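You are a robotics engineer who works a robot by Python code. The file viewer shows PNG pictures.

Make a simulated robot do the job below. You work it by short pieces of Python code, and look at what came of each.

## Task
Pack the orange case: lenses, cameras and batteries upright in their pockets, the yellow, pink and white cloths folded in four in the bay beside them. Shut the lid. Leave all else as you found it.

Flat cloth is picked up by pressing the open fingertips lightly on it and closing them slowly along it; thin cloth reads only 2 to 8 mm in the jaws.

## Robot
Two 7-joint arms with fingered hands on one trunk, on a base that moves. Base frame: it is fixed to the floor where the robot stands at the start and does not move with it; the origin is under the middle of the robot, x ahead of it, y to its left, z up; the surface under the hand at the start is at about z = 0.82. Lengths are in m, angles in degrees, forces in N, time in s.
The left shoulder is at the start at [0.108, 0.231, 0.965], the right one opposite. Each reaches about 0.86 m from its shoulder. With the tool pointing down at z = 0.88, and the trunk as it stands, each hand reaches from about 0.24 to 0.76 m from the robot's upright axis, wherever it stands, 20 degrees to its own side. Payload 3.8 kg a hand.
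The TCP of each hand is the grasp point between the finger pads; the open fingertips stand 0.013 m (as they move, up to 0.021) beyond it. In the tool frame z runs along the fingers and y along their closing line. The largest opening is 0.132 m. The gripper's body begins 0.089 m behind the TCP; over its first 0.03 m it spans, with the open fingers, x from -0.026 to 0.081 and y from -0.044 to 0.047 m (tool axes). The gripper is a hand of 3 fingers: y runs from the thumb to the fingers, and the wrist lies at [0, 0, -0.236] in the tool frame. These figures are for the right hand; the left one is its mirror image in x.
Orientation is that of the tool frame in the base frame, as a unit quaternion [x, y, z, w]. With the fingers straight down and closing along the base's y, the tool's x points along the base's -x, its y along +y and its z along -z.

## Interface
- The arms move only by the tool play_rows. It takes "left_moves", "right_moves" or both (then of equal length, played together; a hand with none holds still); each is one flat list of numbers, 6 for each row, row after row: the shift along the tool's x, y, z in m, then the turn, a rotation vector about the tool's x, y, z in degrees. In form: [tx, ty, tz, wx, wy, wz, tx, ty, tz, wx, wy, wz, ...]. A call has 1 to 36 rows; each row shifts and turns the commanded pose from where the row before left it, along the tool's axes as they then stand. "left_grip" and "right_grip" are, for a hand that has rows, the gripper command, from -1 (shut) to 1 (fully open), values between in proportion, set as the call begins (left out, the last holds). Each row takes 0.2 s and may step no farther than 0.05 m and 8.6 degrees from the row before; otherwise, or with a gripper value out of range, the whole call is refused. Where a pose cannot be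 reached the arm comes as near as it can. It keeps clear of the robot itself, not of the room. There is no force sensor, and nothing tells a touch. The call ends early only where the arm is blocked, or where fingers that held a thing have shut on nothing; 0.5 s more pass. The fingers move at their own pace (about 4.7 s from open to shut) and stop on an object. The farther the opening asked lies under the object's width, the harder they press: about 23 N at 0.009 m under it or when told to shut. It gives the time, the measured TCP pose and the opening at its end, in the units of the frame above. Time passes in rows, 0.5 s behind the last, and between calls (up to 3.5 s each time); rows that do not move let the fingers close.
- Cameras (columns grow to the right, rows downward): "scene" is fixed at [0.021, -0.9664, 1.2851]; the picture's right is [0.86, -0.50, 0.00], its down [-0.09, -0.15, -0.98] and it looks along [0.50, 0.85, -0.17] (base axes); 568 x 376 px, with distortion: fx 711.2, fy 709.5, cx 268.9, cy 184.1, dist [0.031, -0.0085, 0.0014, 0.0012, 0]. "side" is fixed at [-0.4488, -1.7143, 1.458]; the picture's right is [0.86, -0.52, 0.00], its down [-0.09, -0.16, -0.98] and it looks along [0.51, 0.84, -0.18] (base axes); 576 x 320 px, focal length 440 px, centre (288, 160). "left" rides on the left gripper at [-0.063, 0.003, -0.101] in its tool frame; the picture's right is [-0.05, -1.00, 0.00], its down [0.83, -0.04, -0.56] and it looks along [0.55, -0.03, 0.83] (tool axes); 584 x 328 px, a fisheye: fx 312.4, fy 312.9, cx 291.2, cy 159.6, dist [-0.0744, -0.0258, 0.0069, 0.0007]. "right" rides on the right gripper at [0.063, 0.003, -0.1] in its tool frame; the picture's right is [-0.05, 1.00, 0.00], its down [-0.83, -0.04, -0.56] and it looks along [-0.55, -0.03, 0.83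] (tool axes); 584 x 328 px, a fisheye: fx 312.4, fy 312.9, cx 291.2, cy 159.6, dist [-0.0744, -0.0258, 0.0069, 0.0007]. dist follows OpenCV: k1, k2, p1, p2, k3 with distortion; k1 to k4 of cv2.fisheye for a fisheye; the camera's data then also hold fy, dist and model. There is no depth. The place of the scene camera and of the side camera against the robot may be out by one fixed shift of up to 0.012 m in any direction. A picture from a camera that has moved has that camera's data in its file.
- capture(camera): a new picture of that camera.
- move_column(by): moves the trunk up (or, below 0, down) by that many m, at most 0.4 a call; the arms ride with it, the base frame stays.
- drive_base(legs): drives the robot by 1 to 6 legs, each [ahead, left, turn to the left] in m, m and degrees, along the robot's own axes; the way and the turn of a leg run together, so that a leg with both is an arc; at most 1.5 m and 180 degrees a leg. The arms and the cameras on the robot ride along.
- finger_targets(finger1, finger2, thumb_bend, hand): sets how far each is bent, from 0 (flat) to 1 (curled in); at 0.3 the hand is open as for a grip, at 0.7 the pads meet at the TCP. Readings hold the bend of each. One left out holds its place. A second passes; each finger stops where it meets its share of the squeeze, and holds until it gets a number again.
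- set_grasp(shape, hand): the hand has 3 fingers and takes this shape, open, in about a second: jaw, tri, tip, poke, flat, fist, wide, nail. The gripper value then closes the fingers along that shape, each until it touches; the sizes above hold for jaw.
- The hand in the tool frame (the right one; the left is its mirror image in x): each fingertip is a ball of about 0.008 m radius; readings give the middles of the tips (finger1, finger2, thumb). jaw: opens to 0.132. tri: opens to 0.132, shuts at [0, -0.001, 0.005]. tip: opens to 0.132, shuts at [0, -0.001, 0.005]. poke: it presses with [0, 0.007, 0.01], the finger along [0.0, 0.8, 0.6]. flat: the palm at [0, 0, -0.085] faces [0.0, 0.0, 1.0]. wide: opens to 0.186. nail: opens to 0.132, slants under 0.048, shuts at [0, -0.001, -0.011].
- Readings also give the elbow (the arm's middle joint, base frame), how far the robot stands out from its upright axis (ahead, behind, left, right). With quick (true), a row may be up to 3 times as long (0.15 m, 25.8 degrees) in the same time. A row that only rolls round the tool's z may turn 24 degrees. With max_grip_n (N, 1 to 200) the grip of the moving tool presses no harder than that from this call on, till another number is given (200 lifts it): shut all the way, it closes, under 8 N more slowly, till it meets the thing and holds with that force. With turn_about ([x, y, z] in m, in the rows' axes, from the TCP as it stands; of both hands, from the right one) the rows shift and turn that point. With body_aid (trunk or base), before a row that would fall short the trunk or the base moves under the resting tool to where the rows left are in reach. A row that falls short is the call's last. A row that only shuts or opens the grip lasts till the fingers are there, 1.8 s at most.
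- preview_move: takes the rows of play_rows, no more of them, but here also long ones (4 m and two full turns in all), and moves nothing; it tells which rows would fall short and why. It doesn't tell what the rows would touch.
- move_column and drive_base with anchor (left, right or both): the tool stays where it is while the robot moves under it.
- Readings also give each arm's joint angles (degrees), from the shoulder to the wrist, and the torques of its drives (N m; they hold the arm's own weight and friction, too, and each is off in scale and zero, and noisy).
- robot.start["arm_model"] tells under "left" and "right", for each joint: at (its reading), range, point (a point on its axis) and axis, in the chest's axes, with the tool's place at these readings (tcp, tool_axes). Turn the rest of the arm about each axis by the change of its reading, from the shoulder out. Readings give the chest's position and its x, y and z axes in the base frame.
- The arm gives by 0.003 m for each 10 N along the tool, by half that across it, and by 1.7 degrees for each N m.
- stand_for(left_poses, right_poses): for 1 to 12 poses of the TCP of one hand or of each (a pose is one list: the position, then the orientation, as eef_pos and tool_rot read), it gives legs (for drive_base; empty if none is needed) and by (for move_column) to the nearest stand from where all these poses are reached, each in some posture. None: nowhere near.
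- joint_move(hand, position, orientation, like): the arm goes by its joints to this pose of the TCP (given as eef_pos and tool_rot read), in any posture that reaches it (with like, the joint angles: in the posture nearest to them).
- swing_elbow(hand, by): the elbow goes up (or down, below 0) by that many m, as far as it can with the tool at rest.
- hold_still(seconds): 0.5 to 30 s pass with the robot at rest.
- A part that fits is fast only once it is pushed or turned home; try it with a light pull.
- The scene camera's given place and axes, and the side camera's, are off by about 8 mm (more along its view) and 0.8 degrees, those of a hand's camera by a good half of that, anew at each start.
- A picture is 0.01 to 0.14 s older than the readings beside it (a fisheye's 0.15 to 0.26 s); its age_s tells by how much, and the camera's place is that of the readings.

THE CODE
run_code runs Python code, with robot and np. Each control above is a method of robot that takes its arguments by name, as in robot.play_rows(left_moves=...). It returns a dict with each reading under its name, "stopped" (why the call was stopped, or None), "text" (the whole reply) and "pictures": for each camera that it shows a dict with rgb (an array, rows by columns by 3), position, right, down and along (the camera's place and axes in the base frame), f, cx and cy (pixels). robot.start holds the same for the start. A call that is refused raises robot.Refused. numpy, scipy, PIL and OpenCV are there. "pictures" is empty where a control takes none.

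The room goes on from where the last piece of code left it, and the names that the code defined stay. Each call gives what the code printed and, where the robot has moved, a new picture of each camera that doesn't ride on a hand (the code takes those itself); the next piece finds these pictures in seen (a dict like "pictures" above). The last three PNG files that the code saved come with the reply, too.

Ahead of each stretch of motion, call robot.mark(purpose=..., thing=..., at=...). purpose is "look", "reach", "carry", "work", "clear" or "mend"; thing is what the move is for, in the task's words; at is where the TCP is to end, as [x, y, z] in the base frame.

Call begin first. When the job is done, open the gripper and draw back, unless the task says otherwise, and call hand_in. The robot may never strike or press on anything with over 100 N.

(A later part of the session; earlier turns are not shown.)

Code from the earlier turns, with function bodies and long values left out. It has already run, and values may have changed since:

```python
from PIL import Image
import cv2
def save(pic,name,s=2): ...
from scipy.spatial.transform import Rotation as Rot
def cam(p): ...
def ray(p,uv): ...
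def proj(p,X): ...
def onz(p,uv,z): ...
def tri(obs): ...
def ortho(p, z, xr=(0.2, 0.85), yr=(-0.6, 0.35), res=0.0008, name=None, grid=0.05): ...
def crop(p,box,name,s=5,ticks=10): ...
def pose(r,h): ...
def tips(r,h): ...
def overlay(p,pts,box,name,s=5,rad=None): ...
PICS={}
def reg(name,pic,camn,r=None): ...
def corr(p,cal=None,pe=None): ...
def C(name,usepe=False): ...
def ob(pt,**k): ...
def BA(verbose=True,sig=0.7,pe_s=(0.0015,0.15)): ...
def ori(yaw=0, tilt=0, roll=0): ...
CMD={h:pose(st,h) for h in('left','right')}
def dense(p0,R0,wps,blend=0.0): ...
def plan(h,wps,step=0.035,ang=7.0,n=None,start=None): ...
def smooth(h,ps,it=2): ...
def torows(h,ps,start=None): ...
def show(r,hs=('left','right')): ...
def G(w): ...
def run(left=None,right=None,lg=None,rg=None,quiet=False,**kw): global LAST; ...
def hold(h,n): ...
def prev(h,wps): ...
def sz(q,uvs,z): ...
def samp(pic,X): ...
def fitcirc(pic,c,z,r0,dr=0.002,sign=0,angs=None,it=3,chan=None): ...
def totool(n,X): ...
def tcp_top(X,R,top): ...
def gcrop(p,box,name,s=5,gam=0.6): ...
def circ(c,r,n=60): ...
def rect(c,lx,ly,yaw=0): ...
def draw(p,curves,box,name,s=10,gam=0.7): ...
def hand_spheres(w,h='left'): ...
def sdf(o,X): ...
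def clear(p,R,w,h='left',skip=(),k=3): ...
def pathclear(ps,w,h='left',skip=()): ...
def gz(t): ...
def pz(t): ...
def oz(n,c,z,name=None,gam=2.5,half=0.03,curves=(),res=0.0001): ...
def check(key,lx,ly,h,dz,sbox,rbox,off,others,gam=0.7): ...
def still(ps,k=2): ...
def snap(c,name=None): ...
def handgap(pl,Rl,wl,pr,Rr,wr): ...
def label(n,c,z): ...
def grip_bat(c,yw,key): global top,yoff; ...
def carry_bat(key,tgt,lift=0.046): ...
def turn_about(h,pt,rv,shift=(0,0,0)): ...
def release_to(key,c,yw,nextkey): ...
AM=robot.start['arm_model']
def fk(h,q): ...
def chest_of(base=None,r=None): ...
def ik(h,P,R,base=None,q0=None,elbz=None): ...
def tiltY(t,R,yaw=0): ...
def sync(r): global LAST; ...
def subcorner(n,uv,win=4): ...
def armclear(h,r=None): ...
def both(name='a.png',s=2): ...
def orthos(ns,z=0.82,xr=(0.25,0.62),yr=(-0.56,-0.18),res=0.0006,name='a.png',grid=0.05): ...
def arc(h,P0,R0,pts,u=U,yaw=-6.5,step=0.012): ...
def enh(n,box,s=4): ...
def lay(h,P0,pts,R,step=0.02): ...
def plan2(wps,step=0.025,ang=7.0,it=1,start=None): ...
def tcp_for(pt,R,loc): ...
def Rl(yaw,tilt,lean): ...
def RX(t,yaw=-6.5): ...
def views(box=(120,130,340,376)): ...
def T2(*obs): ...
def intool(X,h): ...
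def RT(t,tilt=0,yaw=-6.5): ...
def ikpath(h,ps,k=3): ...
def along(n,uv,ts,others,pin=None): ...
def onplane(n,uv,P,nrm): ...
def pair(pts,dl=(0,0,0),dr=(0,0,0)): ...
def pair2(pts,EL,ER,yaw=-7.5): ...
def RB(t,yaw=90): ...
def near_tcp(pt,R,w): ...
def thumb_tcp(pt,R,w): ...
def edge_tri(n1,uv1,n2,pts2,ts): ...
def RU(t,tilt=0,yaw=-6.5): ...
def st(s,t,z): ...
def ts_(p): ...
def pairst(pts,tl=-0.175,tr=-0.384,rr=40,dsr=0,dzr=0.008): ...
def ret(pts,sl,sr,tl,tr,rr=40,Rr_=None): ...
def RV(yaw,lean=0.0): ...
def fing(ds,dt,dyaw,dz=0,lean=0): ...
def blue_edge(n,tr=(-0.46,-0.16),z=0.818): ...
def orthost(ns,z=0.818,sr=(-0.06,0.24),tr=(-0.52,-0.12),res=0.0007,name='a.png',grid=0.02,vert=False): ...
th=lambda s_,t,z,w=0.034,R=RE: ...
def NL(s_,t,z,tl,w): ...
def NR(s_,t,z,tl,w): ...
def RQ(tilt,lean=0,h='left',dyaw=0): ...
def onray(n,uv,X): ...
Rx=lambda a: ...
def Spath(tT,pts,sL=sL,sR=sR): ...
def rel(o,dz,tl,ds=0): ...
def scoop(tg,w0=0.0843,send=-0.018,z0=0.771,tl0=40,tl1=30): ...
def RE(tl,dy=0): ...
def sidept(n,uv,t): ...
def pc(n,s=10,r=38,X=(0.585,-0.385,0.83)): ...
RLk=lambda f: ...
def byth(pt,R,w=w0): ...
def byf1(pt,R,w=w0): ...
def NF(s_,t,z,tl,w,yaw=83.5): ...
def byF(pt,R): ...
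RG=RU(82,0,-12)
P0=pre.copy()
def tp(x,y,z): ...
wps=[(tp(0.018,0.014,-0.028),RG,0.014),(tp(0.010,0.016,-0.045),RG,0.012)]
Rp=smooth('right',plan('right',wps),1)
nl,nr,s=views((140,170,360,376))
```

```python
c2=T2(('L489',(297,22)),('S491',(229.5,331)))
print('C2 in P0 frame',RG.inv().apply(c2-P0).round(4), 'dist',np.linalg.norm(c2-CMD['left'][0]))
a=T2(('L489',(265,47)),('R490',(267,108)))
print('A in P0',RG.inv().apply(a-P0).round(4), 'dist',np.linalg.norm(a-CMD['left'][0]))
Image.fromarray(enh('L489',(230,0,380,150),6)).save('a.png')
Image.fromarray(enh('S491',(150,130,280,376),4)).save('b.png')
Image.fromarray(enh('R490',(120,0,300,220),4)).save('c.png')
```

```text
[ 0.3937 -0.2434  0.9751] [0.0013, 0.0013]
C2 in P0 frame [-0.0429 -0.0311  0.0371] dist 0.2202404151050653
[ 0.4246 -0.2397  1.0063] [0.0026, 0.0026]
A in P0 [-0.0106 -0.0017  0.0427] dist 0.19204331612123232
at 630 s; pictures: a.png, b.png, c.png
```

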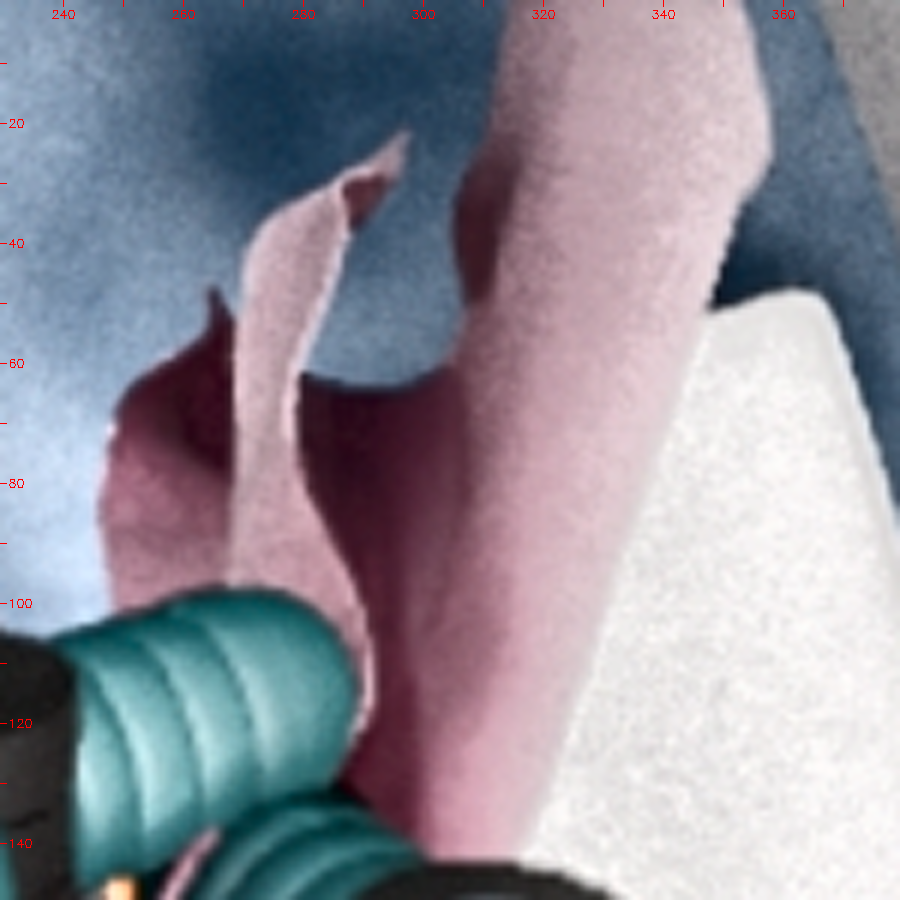

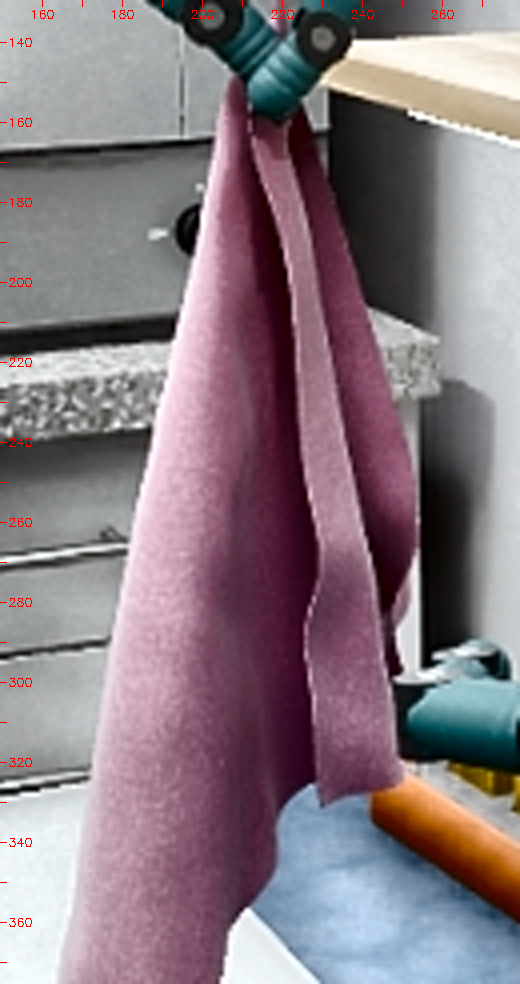

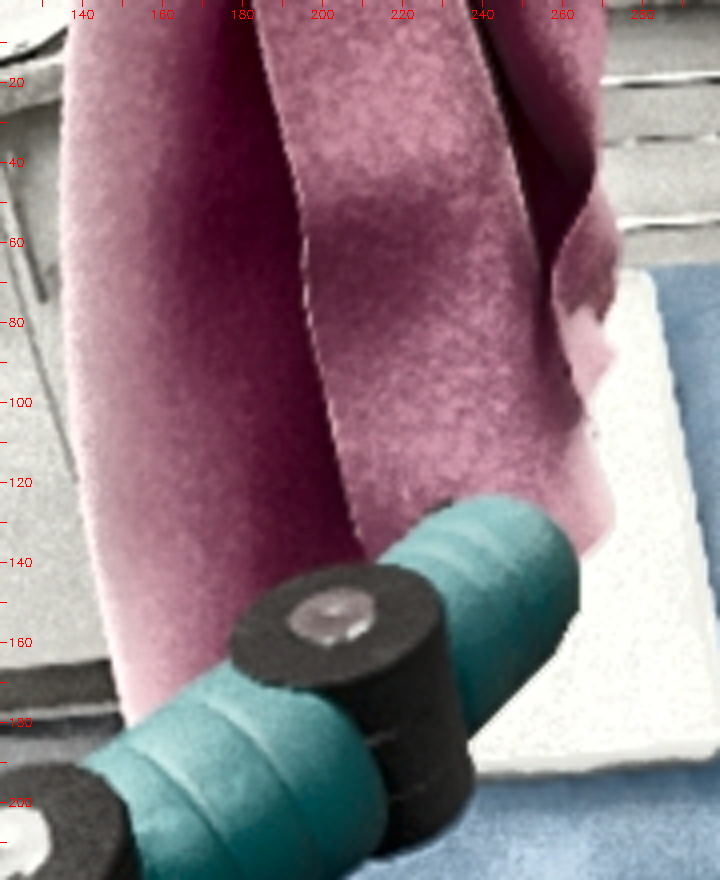

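```python
def pinkmask(n):
    im=PICS[n]['rgb'].astype(float); r_,g_,b_=im[...,0],im[...,1],im[...,2]
    pink=(r_-g_>14)&(b_-g_>2)
    teal=(g_-r_>15)&(np.abs(g_-b_)<22)
    return pink,teal
def slices(ns,zs,xr=(0.33,0.47),yr=(-0.31,-0.15),res=0.0004):
    outs=[]
    for z in zs:
        X,Y=np.meshgrid(np.arange(xr[1],xr[0],-res),np.arange(yr[1],yr[0],-res),indexing='ij')
        P=np.stack([X,Y,np.full_like(X,z)],-1).reshape(-1,3); ok=np.ones(len(P),bool); col=None
        for n in ns:
            uv=np.array(proj(C(n),P)); pk,tl=pinkmask(n); H,Wd=pk.shape
            u=np.round(uv[:,0]).astype(int);v=np.round(uv[:,1]).astype(int); ins=(u>=0)&(u<Wd)&(v>=0)&(v<H)
            m=np.ones(len(P),bool); mm=cv2.dilate(tl.astype(np.uint8),np.ones((9,9)))>0
            m[ins]=(pk|mm)[v[ins],u[ins]]; ok&=m
            if col is None: col=cv2.remap(PICS[n]['rgb'].astype(np.uint8),uv[:,0].reshape(X.shape).astype(np.float32),uv[:,1].reshape(X.shape).astype(np.float32),cv2.INTER_CUBIC)
        im=col.copy(); im[~ok.reshape(X.shape)]=(im[~ok.reshape(X.shape)]*0.3).astype(np.uint8)
        for x in np.arange(np.ceil(xr[0]/0.02)*0.02,xr[1],0.02):
            r_=int((xr[1]-x)/res); cv2.line(im,(0,r_),(im.shape[1],r_),(120,120,120),1); cv2.putText(im,'%.2f'%x,(2,r_-2),0,0.4,(255,255,0),1)
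        for y in np.arange(np.ceil(yr[0]/0.02)*0.02,yr[1],0.02):
            c_=int((yr[1]-y)/res); cv2.line(im,(c_,0),(c_,im.shape[0]),(120,120,120),1); cv2.putText(im,'%.2f'%y,(c_+1,11),0,0.35,(255,255,0),1)
        cv2.putText(im,'z %.3f'%z,(150,im.shape[0]-6),0,0.6,(255,255,255),1)
        outs.append(im)
    return outs
o=slices(['L489','S491','R490'],[0.975,0.985,0.995,1.005,1.02,1.04])
Image.fromarray(np.vstack([np.hstack(o[:3]),np.hstack(o[3:])])).save('a.png')
print(AM['left']['range'],AM['right']['range'])
```

```text
[[-66.0, 170.0], [-23.0, 147.0], [-147.0, 147.0], [2.0, 144.0], [-164.0, 164.0], [-115.0, 115.0], [-172.0, 172.0]] [[-66.0, 170.0], [-23.0, 147.0], [-147.0, 147.0], [2.0, 144.0], [-164.0, 164.0], [-115.0, 115.0], [-172.0, 172.0]]
at 630 s; pictures: a.png
```

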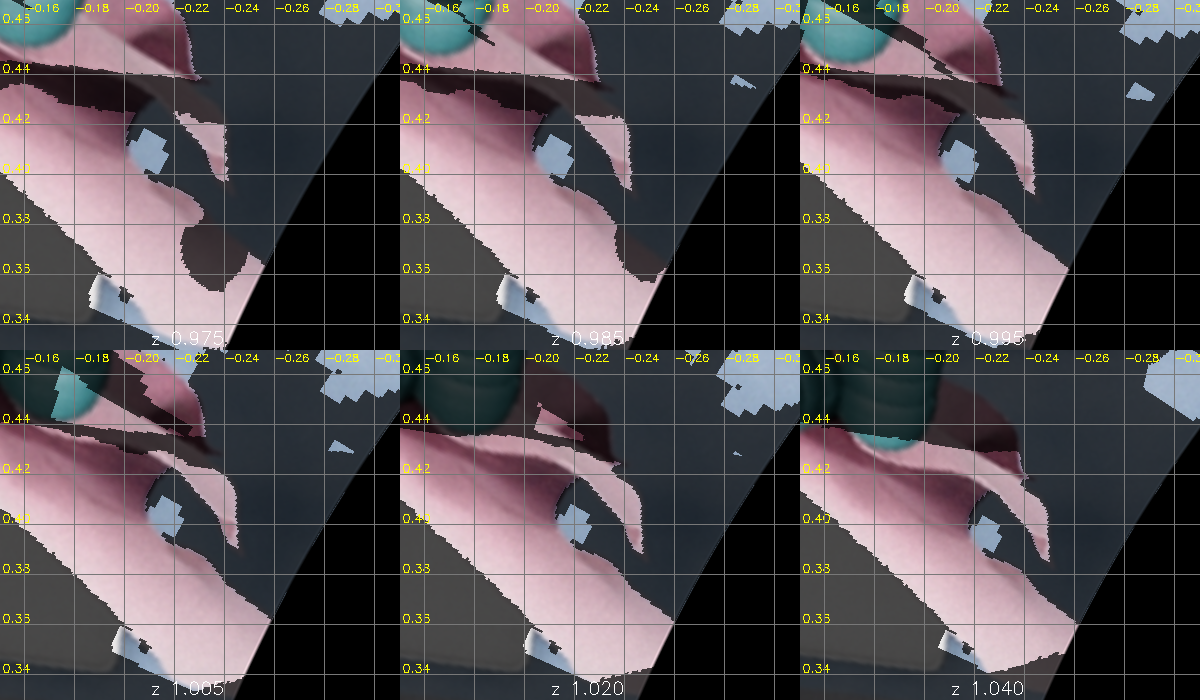

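```python
ts=np.arange(0.08,0.35,0.001)
print('C2 edge: R490 vs S491')
Sedge=[(213,165),(218,185),(222,210),(225,240),(229,268),(226,285),(228,310),(229.5,331)]
E2=[edge_tri('R490',uv,'S491',Sedge,ts) for uv in [(184,2),(191,30),(195,60),(198,85),(204,110),(210,135)]]
print('C2 edge: R490 vs L489')
Ledge=[(291,115),(290,100),(279,78),(279,62),(287,38),(287,30),(297,22)]
E2b=[edge_tri('R490',uv,'L489',Ledge,ts) for uv in [(184,2),(191,30),(195,60),(198,85),(204,110),(210,135)]]
print('A edge: R490 vs L489')
LA=[(249,100),(247,85),(249,70),(253,63),(264,56),(265,47)]
EA=[edge_tri('R490',uv,'L489',LA,ts) for uv in [(270,2),(269,25),(268,45),(262,58),(258,70),(261,88),(265,104)]]
print('A edge: R490 vs S491')
SA=[(228,170),(240,205),(250,235),(253,255),(252,272),(247,281),(246,288),(249,298)]
EAb=[edge_tri('R490',uv,'S491',SA,ts) for uv in [(270,2),(269,25),(268,45),(262,58),(258,70),(261,88),(265,104)]]
print('ridge')
SR=[(222,170),(230,205),(236,240),(242,270),(246,295),(249,322)]
ER=[edge_tri('R490',uv,'S491',SR,ts) for uv in [(236,2),(245,30),(252,55),(257,80),(265,105),(273,128)]]
a2=T2(('R487',(277,190)),('S488',(255,307))); print(np.linalg.norm(a2-CMD['left'][0]))
```

```text
C2 edge: R490 vs S491
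(184, 2) [ 0.3851 -0.2569  1.0876] px 0.2 [226. 242.]
(191, 30) [ 0.3864 -0.2582  1.0718] px 0.1 [227. 256.]
(195, 60) [ 0.386  -0.2613  1.0559] px 0.1 [229. 270.]
(198, 85) [ 0.3845 -0.2586  1.0399] px 0.1 [226. 283.]
(204, 110) [ 0.3846 -0.2583  1.0234] px 0.2 [227. 297.]
(210, 135) [ 0.3848 -0.2605  1.0071] px 0.0 [228. 311.]
C2 edge: R490 vs L489
(184, 2) [ 0.3848 -0.255   1.0873] px 0.1 [287.  30.]
(191, 30) [ 0.3858 -0.2534  1.0705] px 0.3 [289.  28.]
(195, 60) [ 0.3848 -0.2521  1.0524] px 0.5 [293.  24.]
(198, 85) [ 0.3833 -0.2505  1.0361] px 0.5 [297.  22.]
(204, 110) [ 0.3832 -0.2489  1.0179] px 3.5 [300.  20.]
(210, 135) [ 0.3829 -0.2475  0.9979] px 6.6 [302.  18.]
A edge: R490 vs L489
(270, 2) [ 0.4299 -0.2381  1.0754] px 0.3 [248.  73.]
(269, 25) [ 0.428  -0.2404  1.0617] px 0.1 [252.  64.]
(268, 45) [ 0.4267 -0.2384  1.0484] px 0.5 [258.  60.]
(262, 58) [ 0.4225 -0.2379  1.0403] px 0.2 [264.  56.]
(258, 70) [ 0.4188 -0.2441  1.0356] px 0.5 [265.  47.]
(261, 88) [ 0.4196 -0.242   1.022 ] px 3.5 [268.  45.]
(265, 104) [ 0.4211 -0.2404  1.0091] px 5.5 [270.  44.]
A edge: R490 vs S491
(270, 2) [ 0.43   -0.2371  1.0751] px 0.1 [251. 244.]
(269, 25) [ 0.4273 -0.2461  1.0635] px 0.1 [253. 255.]
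(268, 45) [ 0.4257 -0.2467  1.0516] px 0.0 [252. 265.]
(262, 58) [ 0.4209 -0.2544  1.0473] px 0.1 [252. 271.]
(258, 70) [ 0.4183 -0.2513  1.0389] px 0.1 [249. 278.]
(261, 88) [ 0.4196 -0.242   1.022 ] px 0.1 [246. 289.]
(265, 104) [ 0.4206 -0.2463  1.0127] px 0.1 [249. 297.]
ridge
(236, 2) [ 0.4111 -0.236   1.0778] px 0.2 [237. 244.]
(245, 30) [ 0.4145 -0.2357  1.0593] px 0.2 [239. 258.]
(252, 55) [ 0.4168 -0.2374  1.0431] px 0.2 [242. 272.]
(257, 80) [ 0.4178 -0.2403  1.0271] px 0.1 [244. 285.]
(265, 105) [ 0.4211 -0.2398  1.008 ] px 0.1 [247. 300.]
(273, 128) [ 0.4251 -0.2358  0.9858] px 0.1 [248. 316.]
[ 0.4199 -0.2591  1.0054] [0.0015, 0.0015]
0.19387874916987213
at 630 s; pictures: none, as the robot has not moved
```

```python
pts=[(-0.03,1.085,0),(-0.022,1.06,1),(0,1.035,4),(0.07,0.982,12),(0.138,0.935,20),(0.085,.918,22),(0.03,.877,27),(0.0,.843,30)]
def chain(h,ps,q0=None):
    q=q0
    for p,R in ps:
        q,e,el=ik(h,p,R,q0=q); print('  ',ts_(p),q.astype(int).tolist(),e,el)
    return q
print('alt1 left near, camera away')
pre=[(st(.04,-.19,1.18),tiltY(6,ori(y),-6.5)) for y in (260,290,320,345)]
chain('left',pre+[(st(-0.025,-0.345+o,z),RQ(tl,16,'left',170)) for o,z,tl in pts])
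print('ref left near camera toward')
chain('left',[(st(.04,-.19,1.175),tiltY(6,ori(y),-6.5)) for y in (222,196)]+[(st(-0.025,-0.345+o,z),RQ(tl,4,'left')) for o,z,tl in pts])
print('alt2 left far')
chain('left',[(st(.1,-.22,1.175),tiltY(6,ori(y),-6.5)) for y in (222,196)]+[(st(0.17,-0.345+o,z),RQ(tl,6,'left')) for o,z,tl in pts])
print('alt2 right near')
chain('right',[(st(0.05,-.3,1.05),RU(56,6,-30)),(st(0,-.35,1.08),tiltY(10,Rot.from_euler('x',26,degrees=True)*ori(-140),-6.5))]+[(st(-0.025,-0.345+o,z),RQ(tl,16,'right',-175)) for o,z,tl in pts])
```

```text
alt1 left near, camera away
   [ 0.04 -0.19  1.18] [160, 57, -94, 89, 128, -98, 63] 0.0 [0.219 0.043 1.341]
   [ 0.04 -0.19  1.18] [163, 56, -100, 89, 131, -95, 90] 0.0 [0.208 0.041 1.352]
   [ 0.04 -0.19  1.18] [167, 56, -106, 89, 134, -93, 118] 0.0 [0.195 0.038 1.364]
   [ 0.04 -0.19  1.18] [170, 55, -110, 89, 136, -91, 141] 0.0 [0.186 0.035 1.371]
   [-0.025 -0.375  1.085] [170, 29, -104, 94, 130, -72, 168] 0.0 [ 0.175 -0.108  1.375]
   [-0.025 -0.367  1.06 ] [169, 29, -105, 98, 128, -69, 170] 0.0 [ 0.18  -0.109  1.371]
   [-0.025 -0.345  1.035] [168, 29, -107, 102, 126, -68, 172] 0.0 [ 0.184 -0.108  1.369]
   [-0.025 -0.275  0.982] [170, 30, -117, 112, 126, -63, 172] 4.5 [ 0.181 -0.104  1.372]
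   [-0.025 -0.207  0.935] [170, 27, -127, 118, 124, -58, 172] 9.8 [ 0.182 -0.115  1.368]
   [-0.025 -0.26   0.918] [170, 15, -127, 109, 131, -58, 172] 5.5 [ 0.164 -0.179  1.349]
   [-0.025 -0.315  0.877] [167, -1, -128, 94, 137, -62, 172] 0.0 [ 0.146 -0.251  1.299]
   [-0.025 -0.345  0.843] [162, -9, -129, 82, 139, -67, 171] 0.0 [ 0.144 -0.284  1.252]
ref left near camera toward
   [ 0.04  -0.19   1.175] [155, 57, -87, 90, 125, -101, 27] 0.0 [0.233 0.045 1.326]
   [ 0.04  -0.19   1.175] [152, 57, -83, 90, 123, -103, 3] 0.0 [0.241 0.045 1.317]
   [-0.025 -0.375  1.085] [149, 29, -81, 86, 121, -91, 0] 0.0 [ 0.255 -0.107  1.297]
   [-0.025 -0.367  1.06 ] [147, 30, -82, 90, 120, -89, 2] 0.0 [ 0.262 -0.103  1.289]
   [-0.025 -0.345  1.035] [146, 32, -84, 94, 118, -89, 3] 0.0 [ 0.269 -0.094  1.282]
   [-0.025 -0.275  0.982] [143, 37, -90, 105, 115, -89, 6] 0.0 [ 0.283 -0.063  1.268]
   [-0.025 -0.207  0.935] [140, 41, -96, 114, 110, -89, 8] 0.0 [ 0.293 -0.038  1.253]
   [-0.025 -0.26   0.918] [139, 29, -96, 104, 111, -90, 9] 0.0 [ 0.291 -0.101  1.238]
   [-0.025 -0.315  0.877] [136, 14, -99, 88, 111, -93, 7] 0.0 [ 0.276 -0.177  1.199]
   [-0.025 -0.345  0.843] [133, 5, -101, 76, 110, -95, 5] 0.0 [ 0.258 -0.219  1.165]
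alt2 left far
   [ 0.1   -0.22   1.175] [152, 47, -89, 72, 121, -102, 19] 0.0 [ 0.25  -0.01   1.318]
   [ 0.1   -0.22   1.175] [150, 47, -85, 72, 119, -104, -6] 0.0 [ 0.256 -0.01   1.31 ]
   [ 0.17  -0.375  1.085] [144, 7, -89, 20, 113, -101, -45] 0.0 [ 0.237 -0.217  1.229]
   [ 0.17  -0.367  1.06 ] [142, 13, -90, 33, 113, -97, -38] 0.0 [ 0.257 -0.188  1.23 ]
   [ 0.17  -0.345  1.035] [140, 18, -92, 43, 112, -95, -35] 0.0 [ 0.271 -0.164  1.229]
   [ 0.17  -0.275  0.982] [137, 27, -97, 61, 108, -92, -29] 0.0 [ 0.293 -0.113  1.223]
   [ 0.17  -0.207  0.935] [134, 32, -103, 71, 104, -91, -26] 0.0 [ 0.305 -0.08   1.213]
   [ 0.17  -0.26   0.918] [133, 21, -103, 58, 104, -93, -27] 0.0 [ 0.296 -0.141  1.189]
   [ 0.17  -0.315  0.877] [127, 0, -105, 29, 102, -98, -36] 0.0 [ 0.254 -0.233  1.123]
   [ 0.17  -0.345  0.843] [122, -12, -98, 11, 89, -98, -41] 13.3 [ 0.214 -0.272  1.076]
alt2 right near
   [ 0.05 -0.3   1.05] [89, 76, -41, 132, 87, -50, 102] 0.0 [ 0.113 -0.766  1.104]
   [ 0.   -0.35  1.08] [111, 72, -45, 119, 115, -85, 120] 0.0 [ 0.142 -0.735  1.17 ]
   [-0.025 -0.375  1.085] [147, 70, -79, 125, 114, -90, 171] 0.0 [ 0.121 -0.688  1.289]
   [-0.025 -0.367  1.06 ] [151, 70, -88, 128, 113, -82, 172] 0.0 [ 0.115 -0.683  1.3  ]
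   [-0.025 -0.345  1.035] [161, 66, -104, 130, 113, -67, 172] 0.0 [ 0.103 -0.661  1.331]
   [-0.025 -0.275  0.982] [170, 51, -123, 129, 115, -39, 172] 6.5 [ 0.111 -0.58   1.371]
   [-0.025 -0.207  0.935] [170, 35, -131, 124, 120, -17, 172] 12.0 [ 0.133 -0.495  1.373]
   [-0.025 -0.26   0.918] [170, 41, -140, 131, 111, -9, 172] 13.2 [ 0.129 -0.531  1.372]
   [-0.025 -0.315  0.877] [162, 52, -147, 134, 94, -5, 172] 20.7 [ 0.144 -0.603  1.335]
   [-0.025 -0.345  0.843] [89, 77, -73, 142, 65, -50, 172] 0.0 [ 0.108 -0.77   1.092]
at 630 s; pictures: none, as the robot has not moved
```

```python
pL=CMD['left'][0].copy()
RL1=Rot.from_euler('z',28,degrees=True)*CMD['left'][1]
ce=np.array([0.3965,-0.2535,0.997])
wq=0.018
pre,_=byth(ce+RG.apply([0,-0.006,-0.026]),RG,wq)
print(pre)
Lp,Rp=plan2([(pL,RL1,pre,RG)],step=0.014,ang=5.7)
print(len(Lp),pathclear(Rp,wq,'right'),ikpath('left',Lp),ikpath('right',Rp))
robot.mark(purpose='reach',thing='pink cloth corner',at=list(map(float,ce+RG.apply([0,0.004,0.014]))))
r=run(left=still(Lp,7),right=still(Rp,7),rg=G(wq))
print(armclear('right'))
nl,nr,s=views((140,170,360,376))
Image.fromarray(np.hstack([enh(nl,(235,0,365,110),7),enh(nr,(190,50,330,200),6)[:770]])).save('c.png')
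```

```text
[ 0.4011 -0.2848  1.0012]
5 [('chest', 47.0), ('stamp', 98.7), ('shelf', 116.3), ('table', 140.9)] [(2, [157, 51, -94, 75, 126, -104, 49], 0.0, [0.233, 0.012, 1.335]), (4, [158, 50, -96, 74, 127, -104, 60], 0.0, [0.23, 0.008, 1.339])] [(2, [77, 61, -46, 104, 139, -34, 28], 0.0, [0.143, -0.731, 1.011]), (4, [77, 60, -48, 106, 137, -31, 29], 0.0, [0.145, -0.727, 1.005])]
left pos [ 0.3885 -0.2313  1.1953] err mm [-1.5  0.7  0.3] deg 0.2 w 0.0 bend [0.71, 0.72, 0.73] elb [0.23, 0.0089, 1.3393] q [158.2, 50.6, -95.9, 74.3, 126.6, -103.8, 59.8]
right pos [ 0.3992 -0.2844  1.0024] err mm [-1.9  0.4  1.2] deg 0.3 w 0.0175 bend [0.65, 0.65, 0.65] elb [0.144, -0.728, 1.003] q [76.5, 59.5, -47.5, 106.9, 135.8, -30.3, 29.6]
t 632.2 stopped None chest [-0.073, -0.2521, 1.0924] base [-0.1091, -0.2449, -8.0]
{'chest': 0.04}
pic L492
pic R493
pic S494
at 632 s; pictures: scene, side, a.png, b.png, c.png
```

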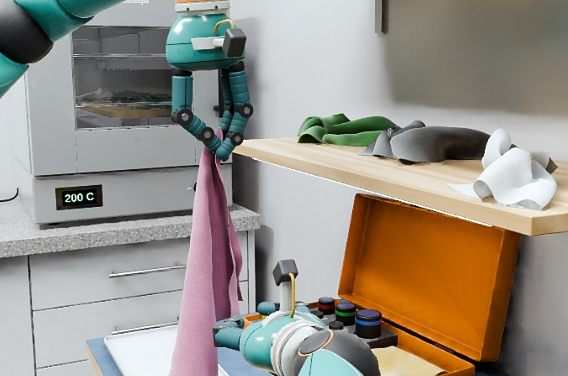

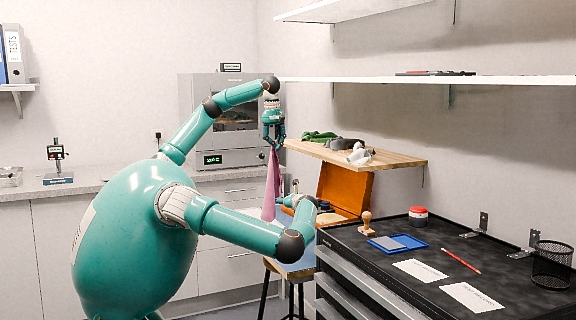

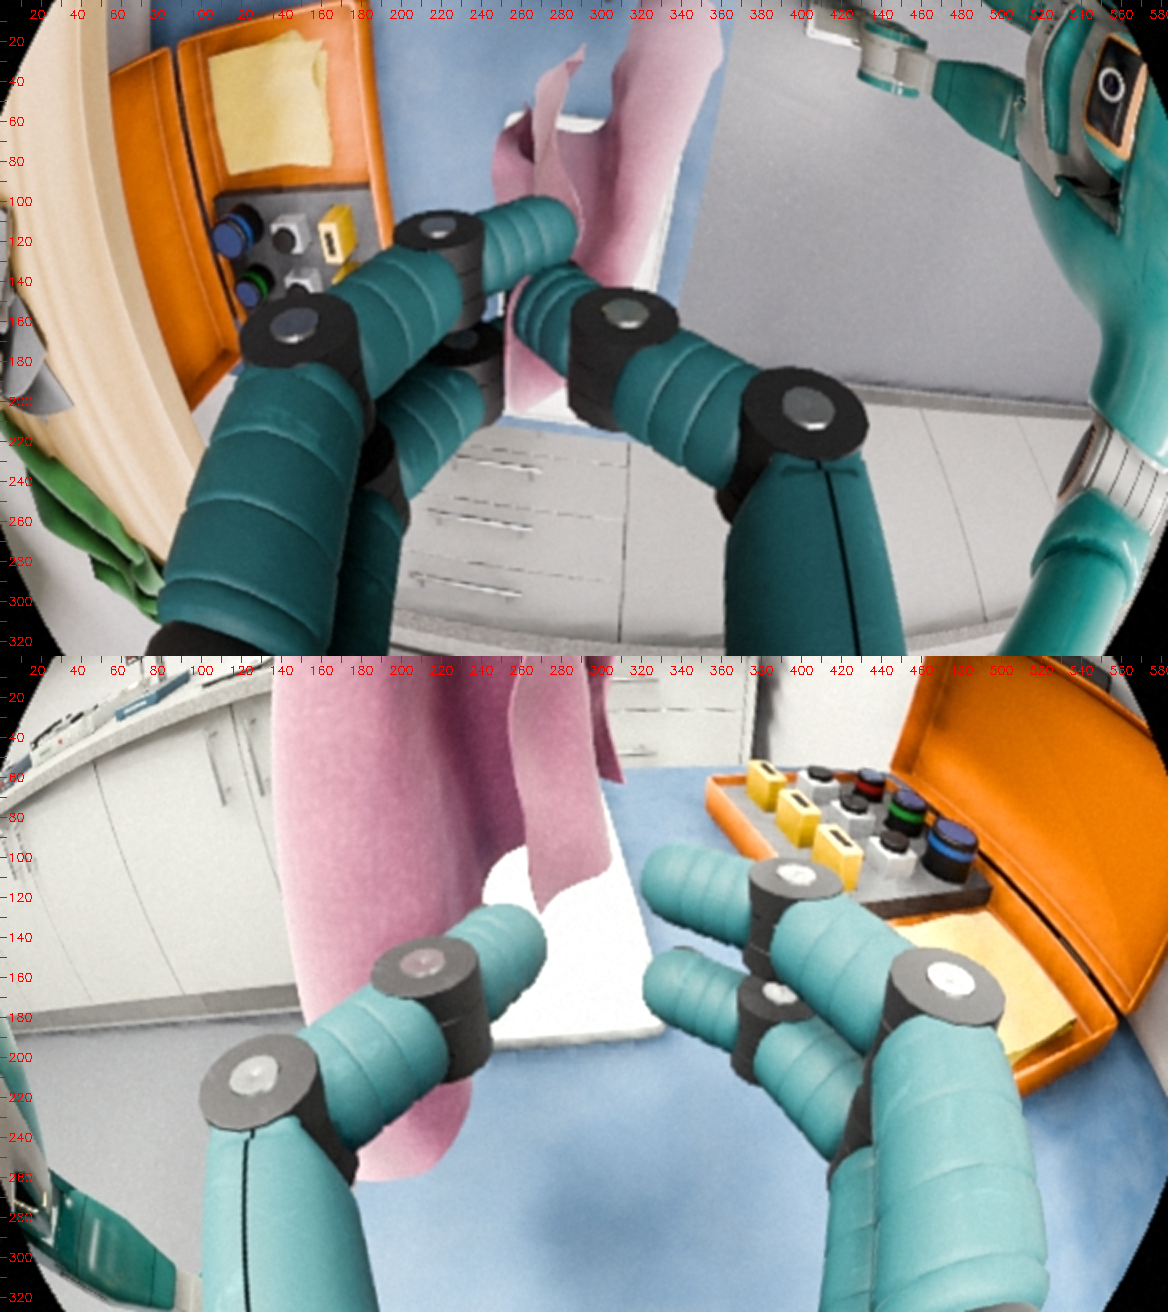

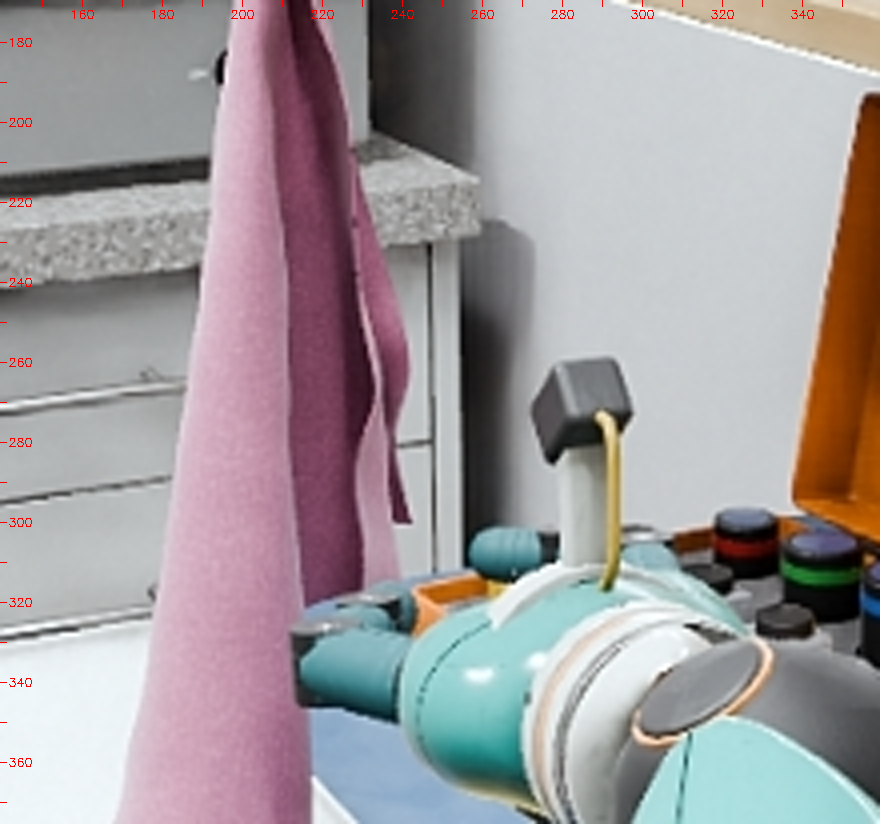

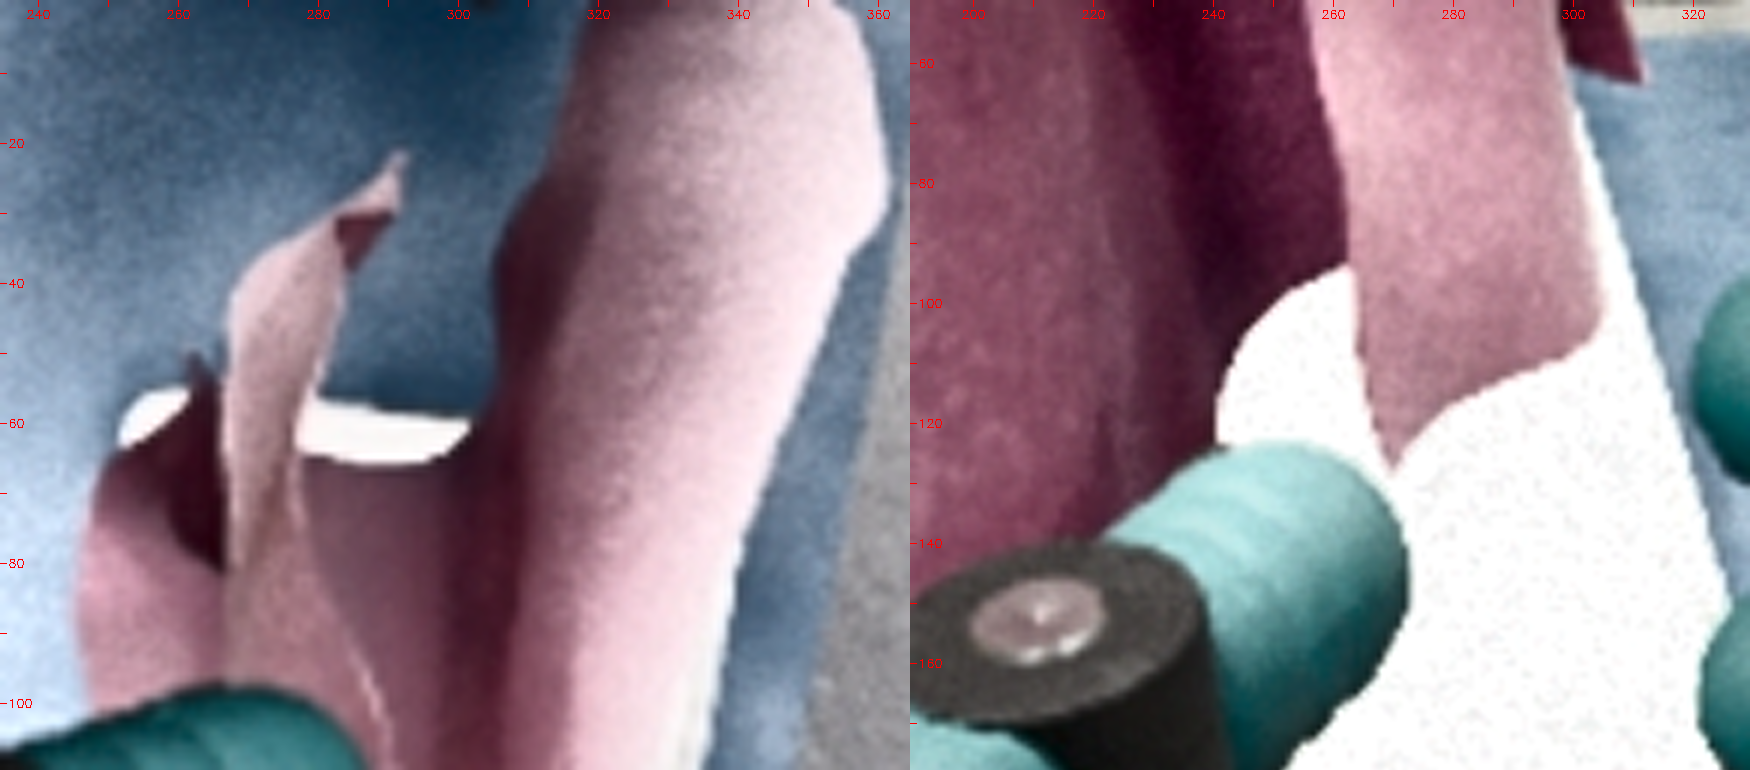

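```python
nl,nr,s=views((140,170,360,376))
Image.fromarray(np.hstack([enh(nl,(235,0,365,110),7),enh(nr,(190,20,330,150),6)[:770]])).save('c.png')
c=T2(('L492',(292,21.5)),('R493',(270,128))); print('C2 tip',intool(c,'right'))
a=T2(('S494',(242,300)),('R493',(312,63))); print('A tip',intool(a,'right'))
for uv in [(255,40),(261,75),(264,100),(270,128),(303,105)]:
    X=edge_tri('R493',uv,'S494',[(229,240),(234,268),(229,283),(230,316),(232,335)] if uv[0]<280 else [(236,280),(239,313),(240,325)],ts); print('   ',intool(X,'right'))
```

```text
pic L495
pic R496
pic S497
[ 0.3983 -0.241   0.9819] [0.0032, 0.0032]
C2 tip [-0.0145 -0.0101  0.0446]
[ 0.4242 -0.2205  1.0033] [0.0021, 0.0021]
A tip [0.0101 0.0111 0.0669]
(255, 40) [ 0.3918 -0.251   1.034 ] px 0.0 [229. 285.]
    [ 0.0356 -0.0141  0.0265]
(261, 75) [ 0.3928 -0.2496  1.0168] px 0.1 [230. 299.]
    [ 0.0188 -0.0135  0.0304]
(264, 100) [ 0.3929 -0.2497  1.0041] px 0.1 [230. 309.]
    [ 0.0061 -0.0134  0.0321]
(270, 128) [ 0.3943 -0.2488  0.9874] px 0.1 [231. 323.]
    [-0.0102 -0.0123  0.0355]
(303, 105) [ 0.4149 -0.232   0.9866] px 0.0 [239. 316.]
    [-0.0082  0.0043  0.0562]
at 632 s; pictures: a.png, b.png, c.png
```

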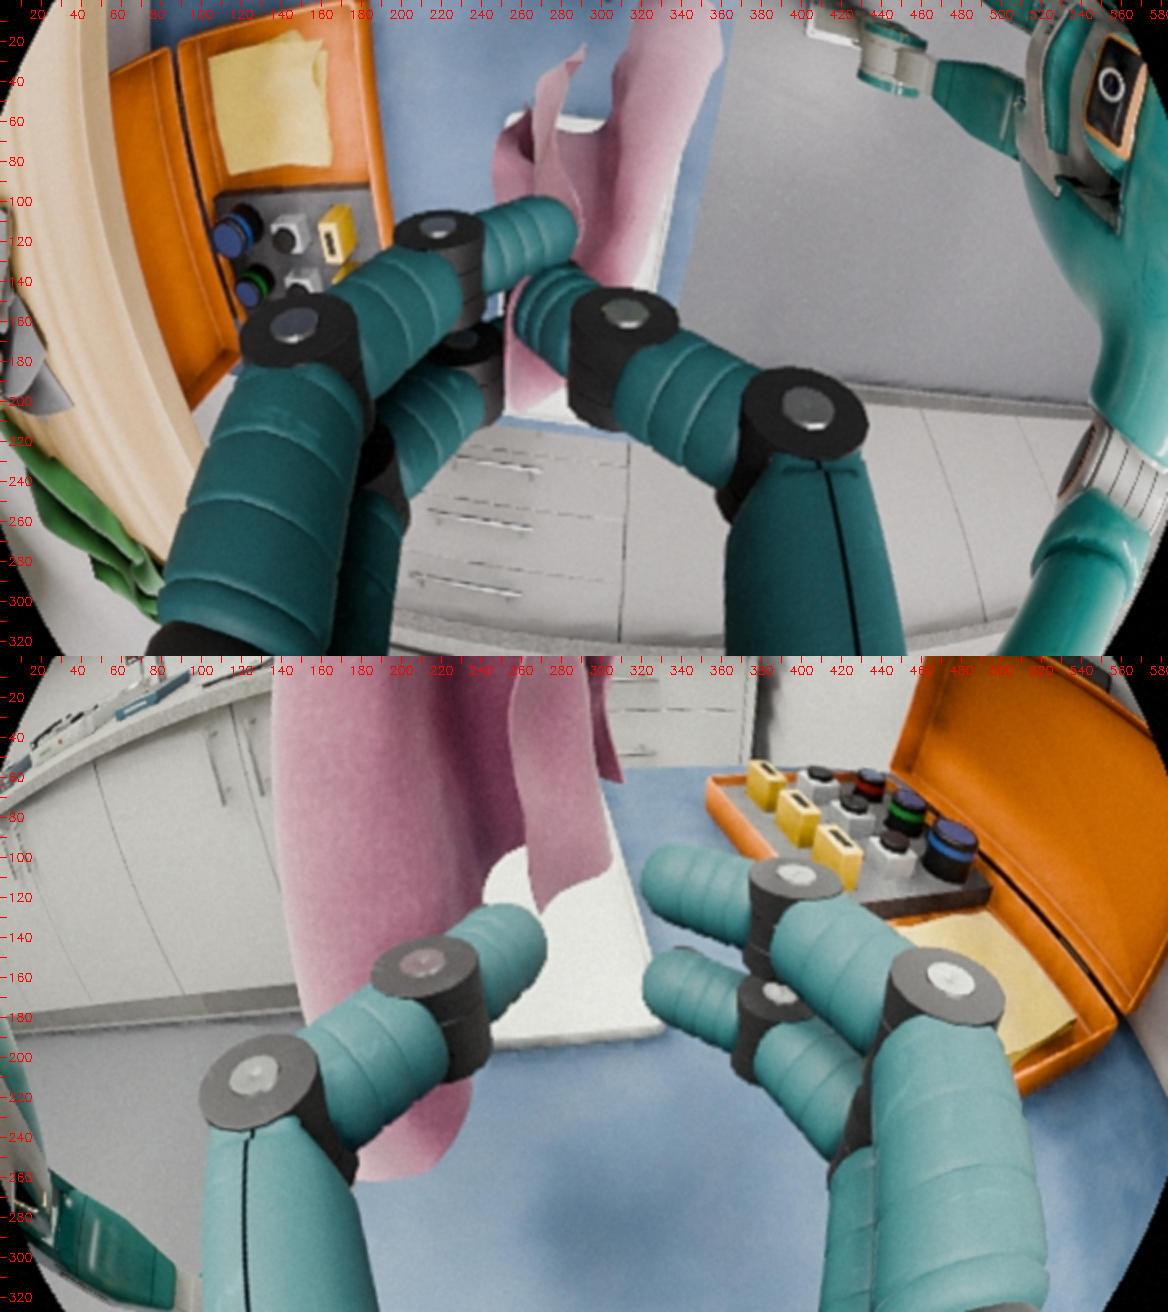

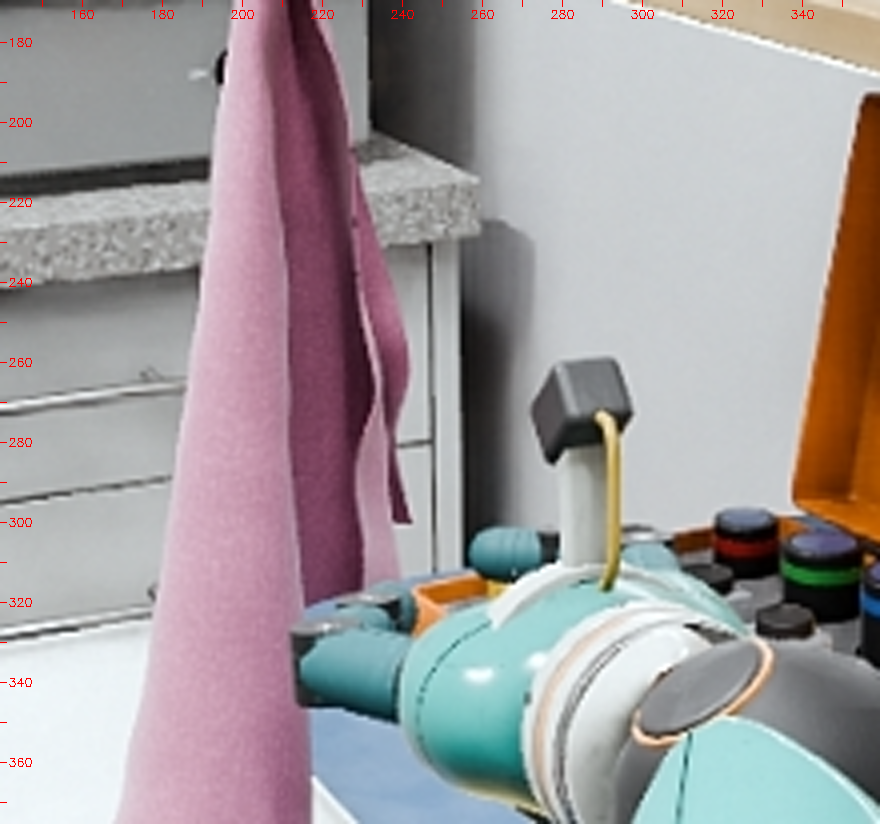

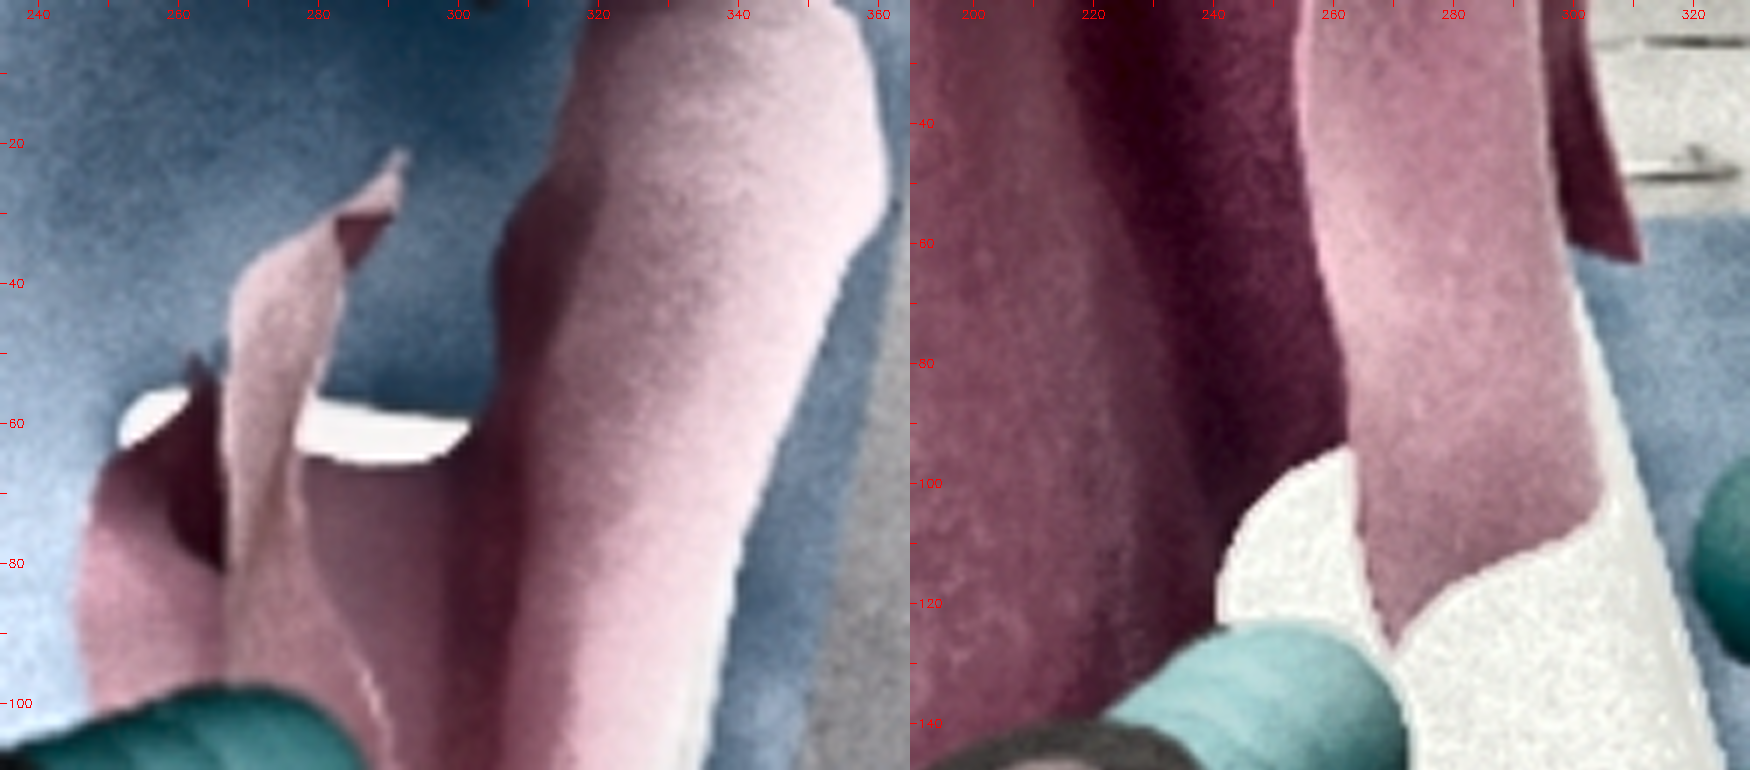

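```python
P0=CMD['right'][0].copy()
wps=[(tp(0.005,-0.005,0.016),RG,0.017),(tp(0.008,-0.005,0.032),RG,0.017),(tp(0.008,0.001,0.042),RG,0.012),(tp(0.008,0.0075,0.052),RG,0.012)]
Rp=plan('right',wps); print(len(Rp))
r=run(right=still(Rp,4))
nl,nr,s=views((140,170,360,376))
Image.fromarray(np.hstack([enh(nl,(235,0,365,110),7),enh(nr,(220,70,360,200),6)[:770]])).save('c.png')
```

```text
5
right pos [ 0.4182 -0.2336  1.0026] err mm [-1.2  1.3  0.7] deg 0.2 w 0.0175 bend [0.65, 0.65, 0.65] elb [0.1789, -0.6922, 1.0049] q [82.9, 52.3, -53.0, 102.3, 130.9, -26.7, 34.0]
t 634.1 stopped None chest [-0.073, -0.2521, 1.0924] base [-0.1091, -0.2448, -8.0]
pic L498
pic R499
pic S500
at 635 s; pictures: scene, side, a.png, b.png, c.png
```

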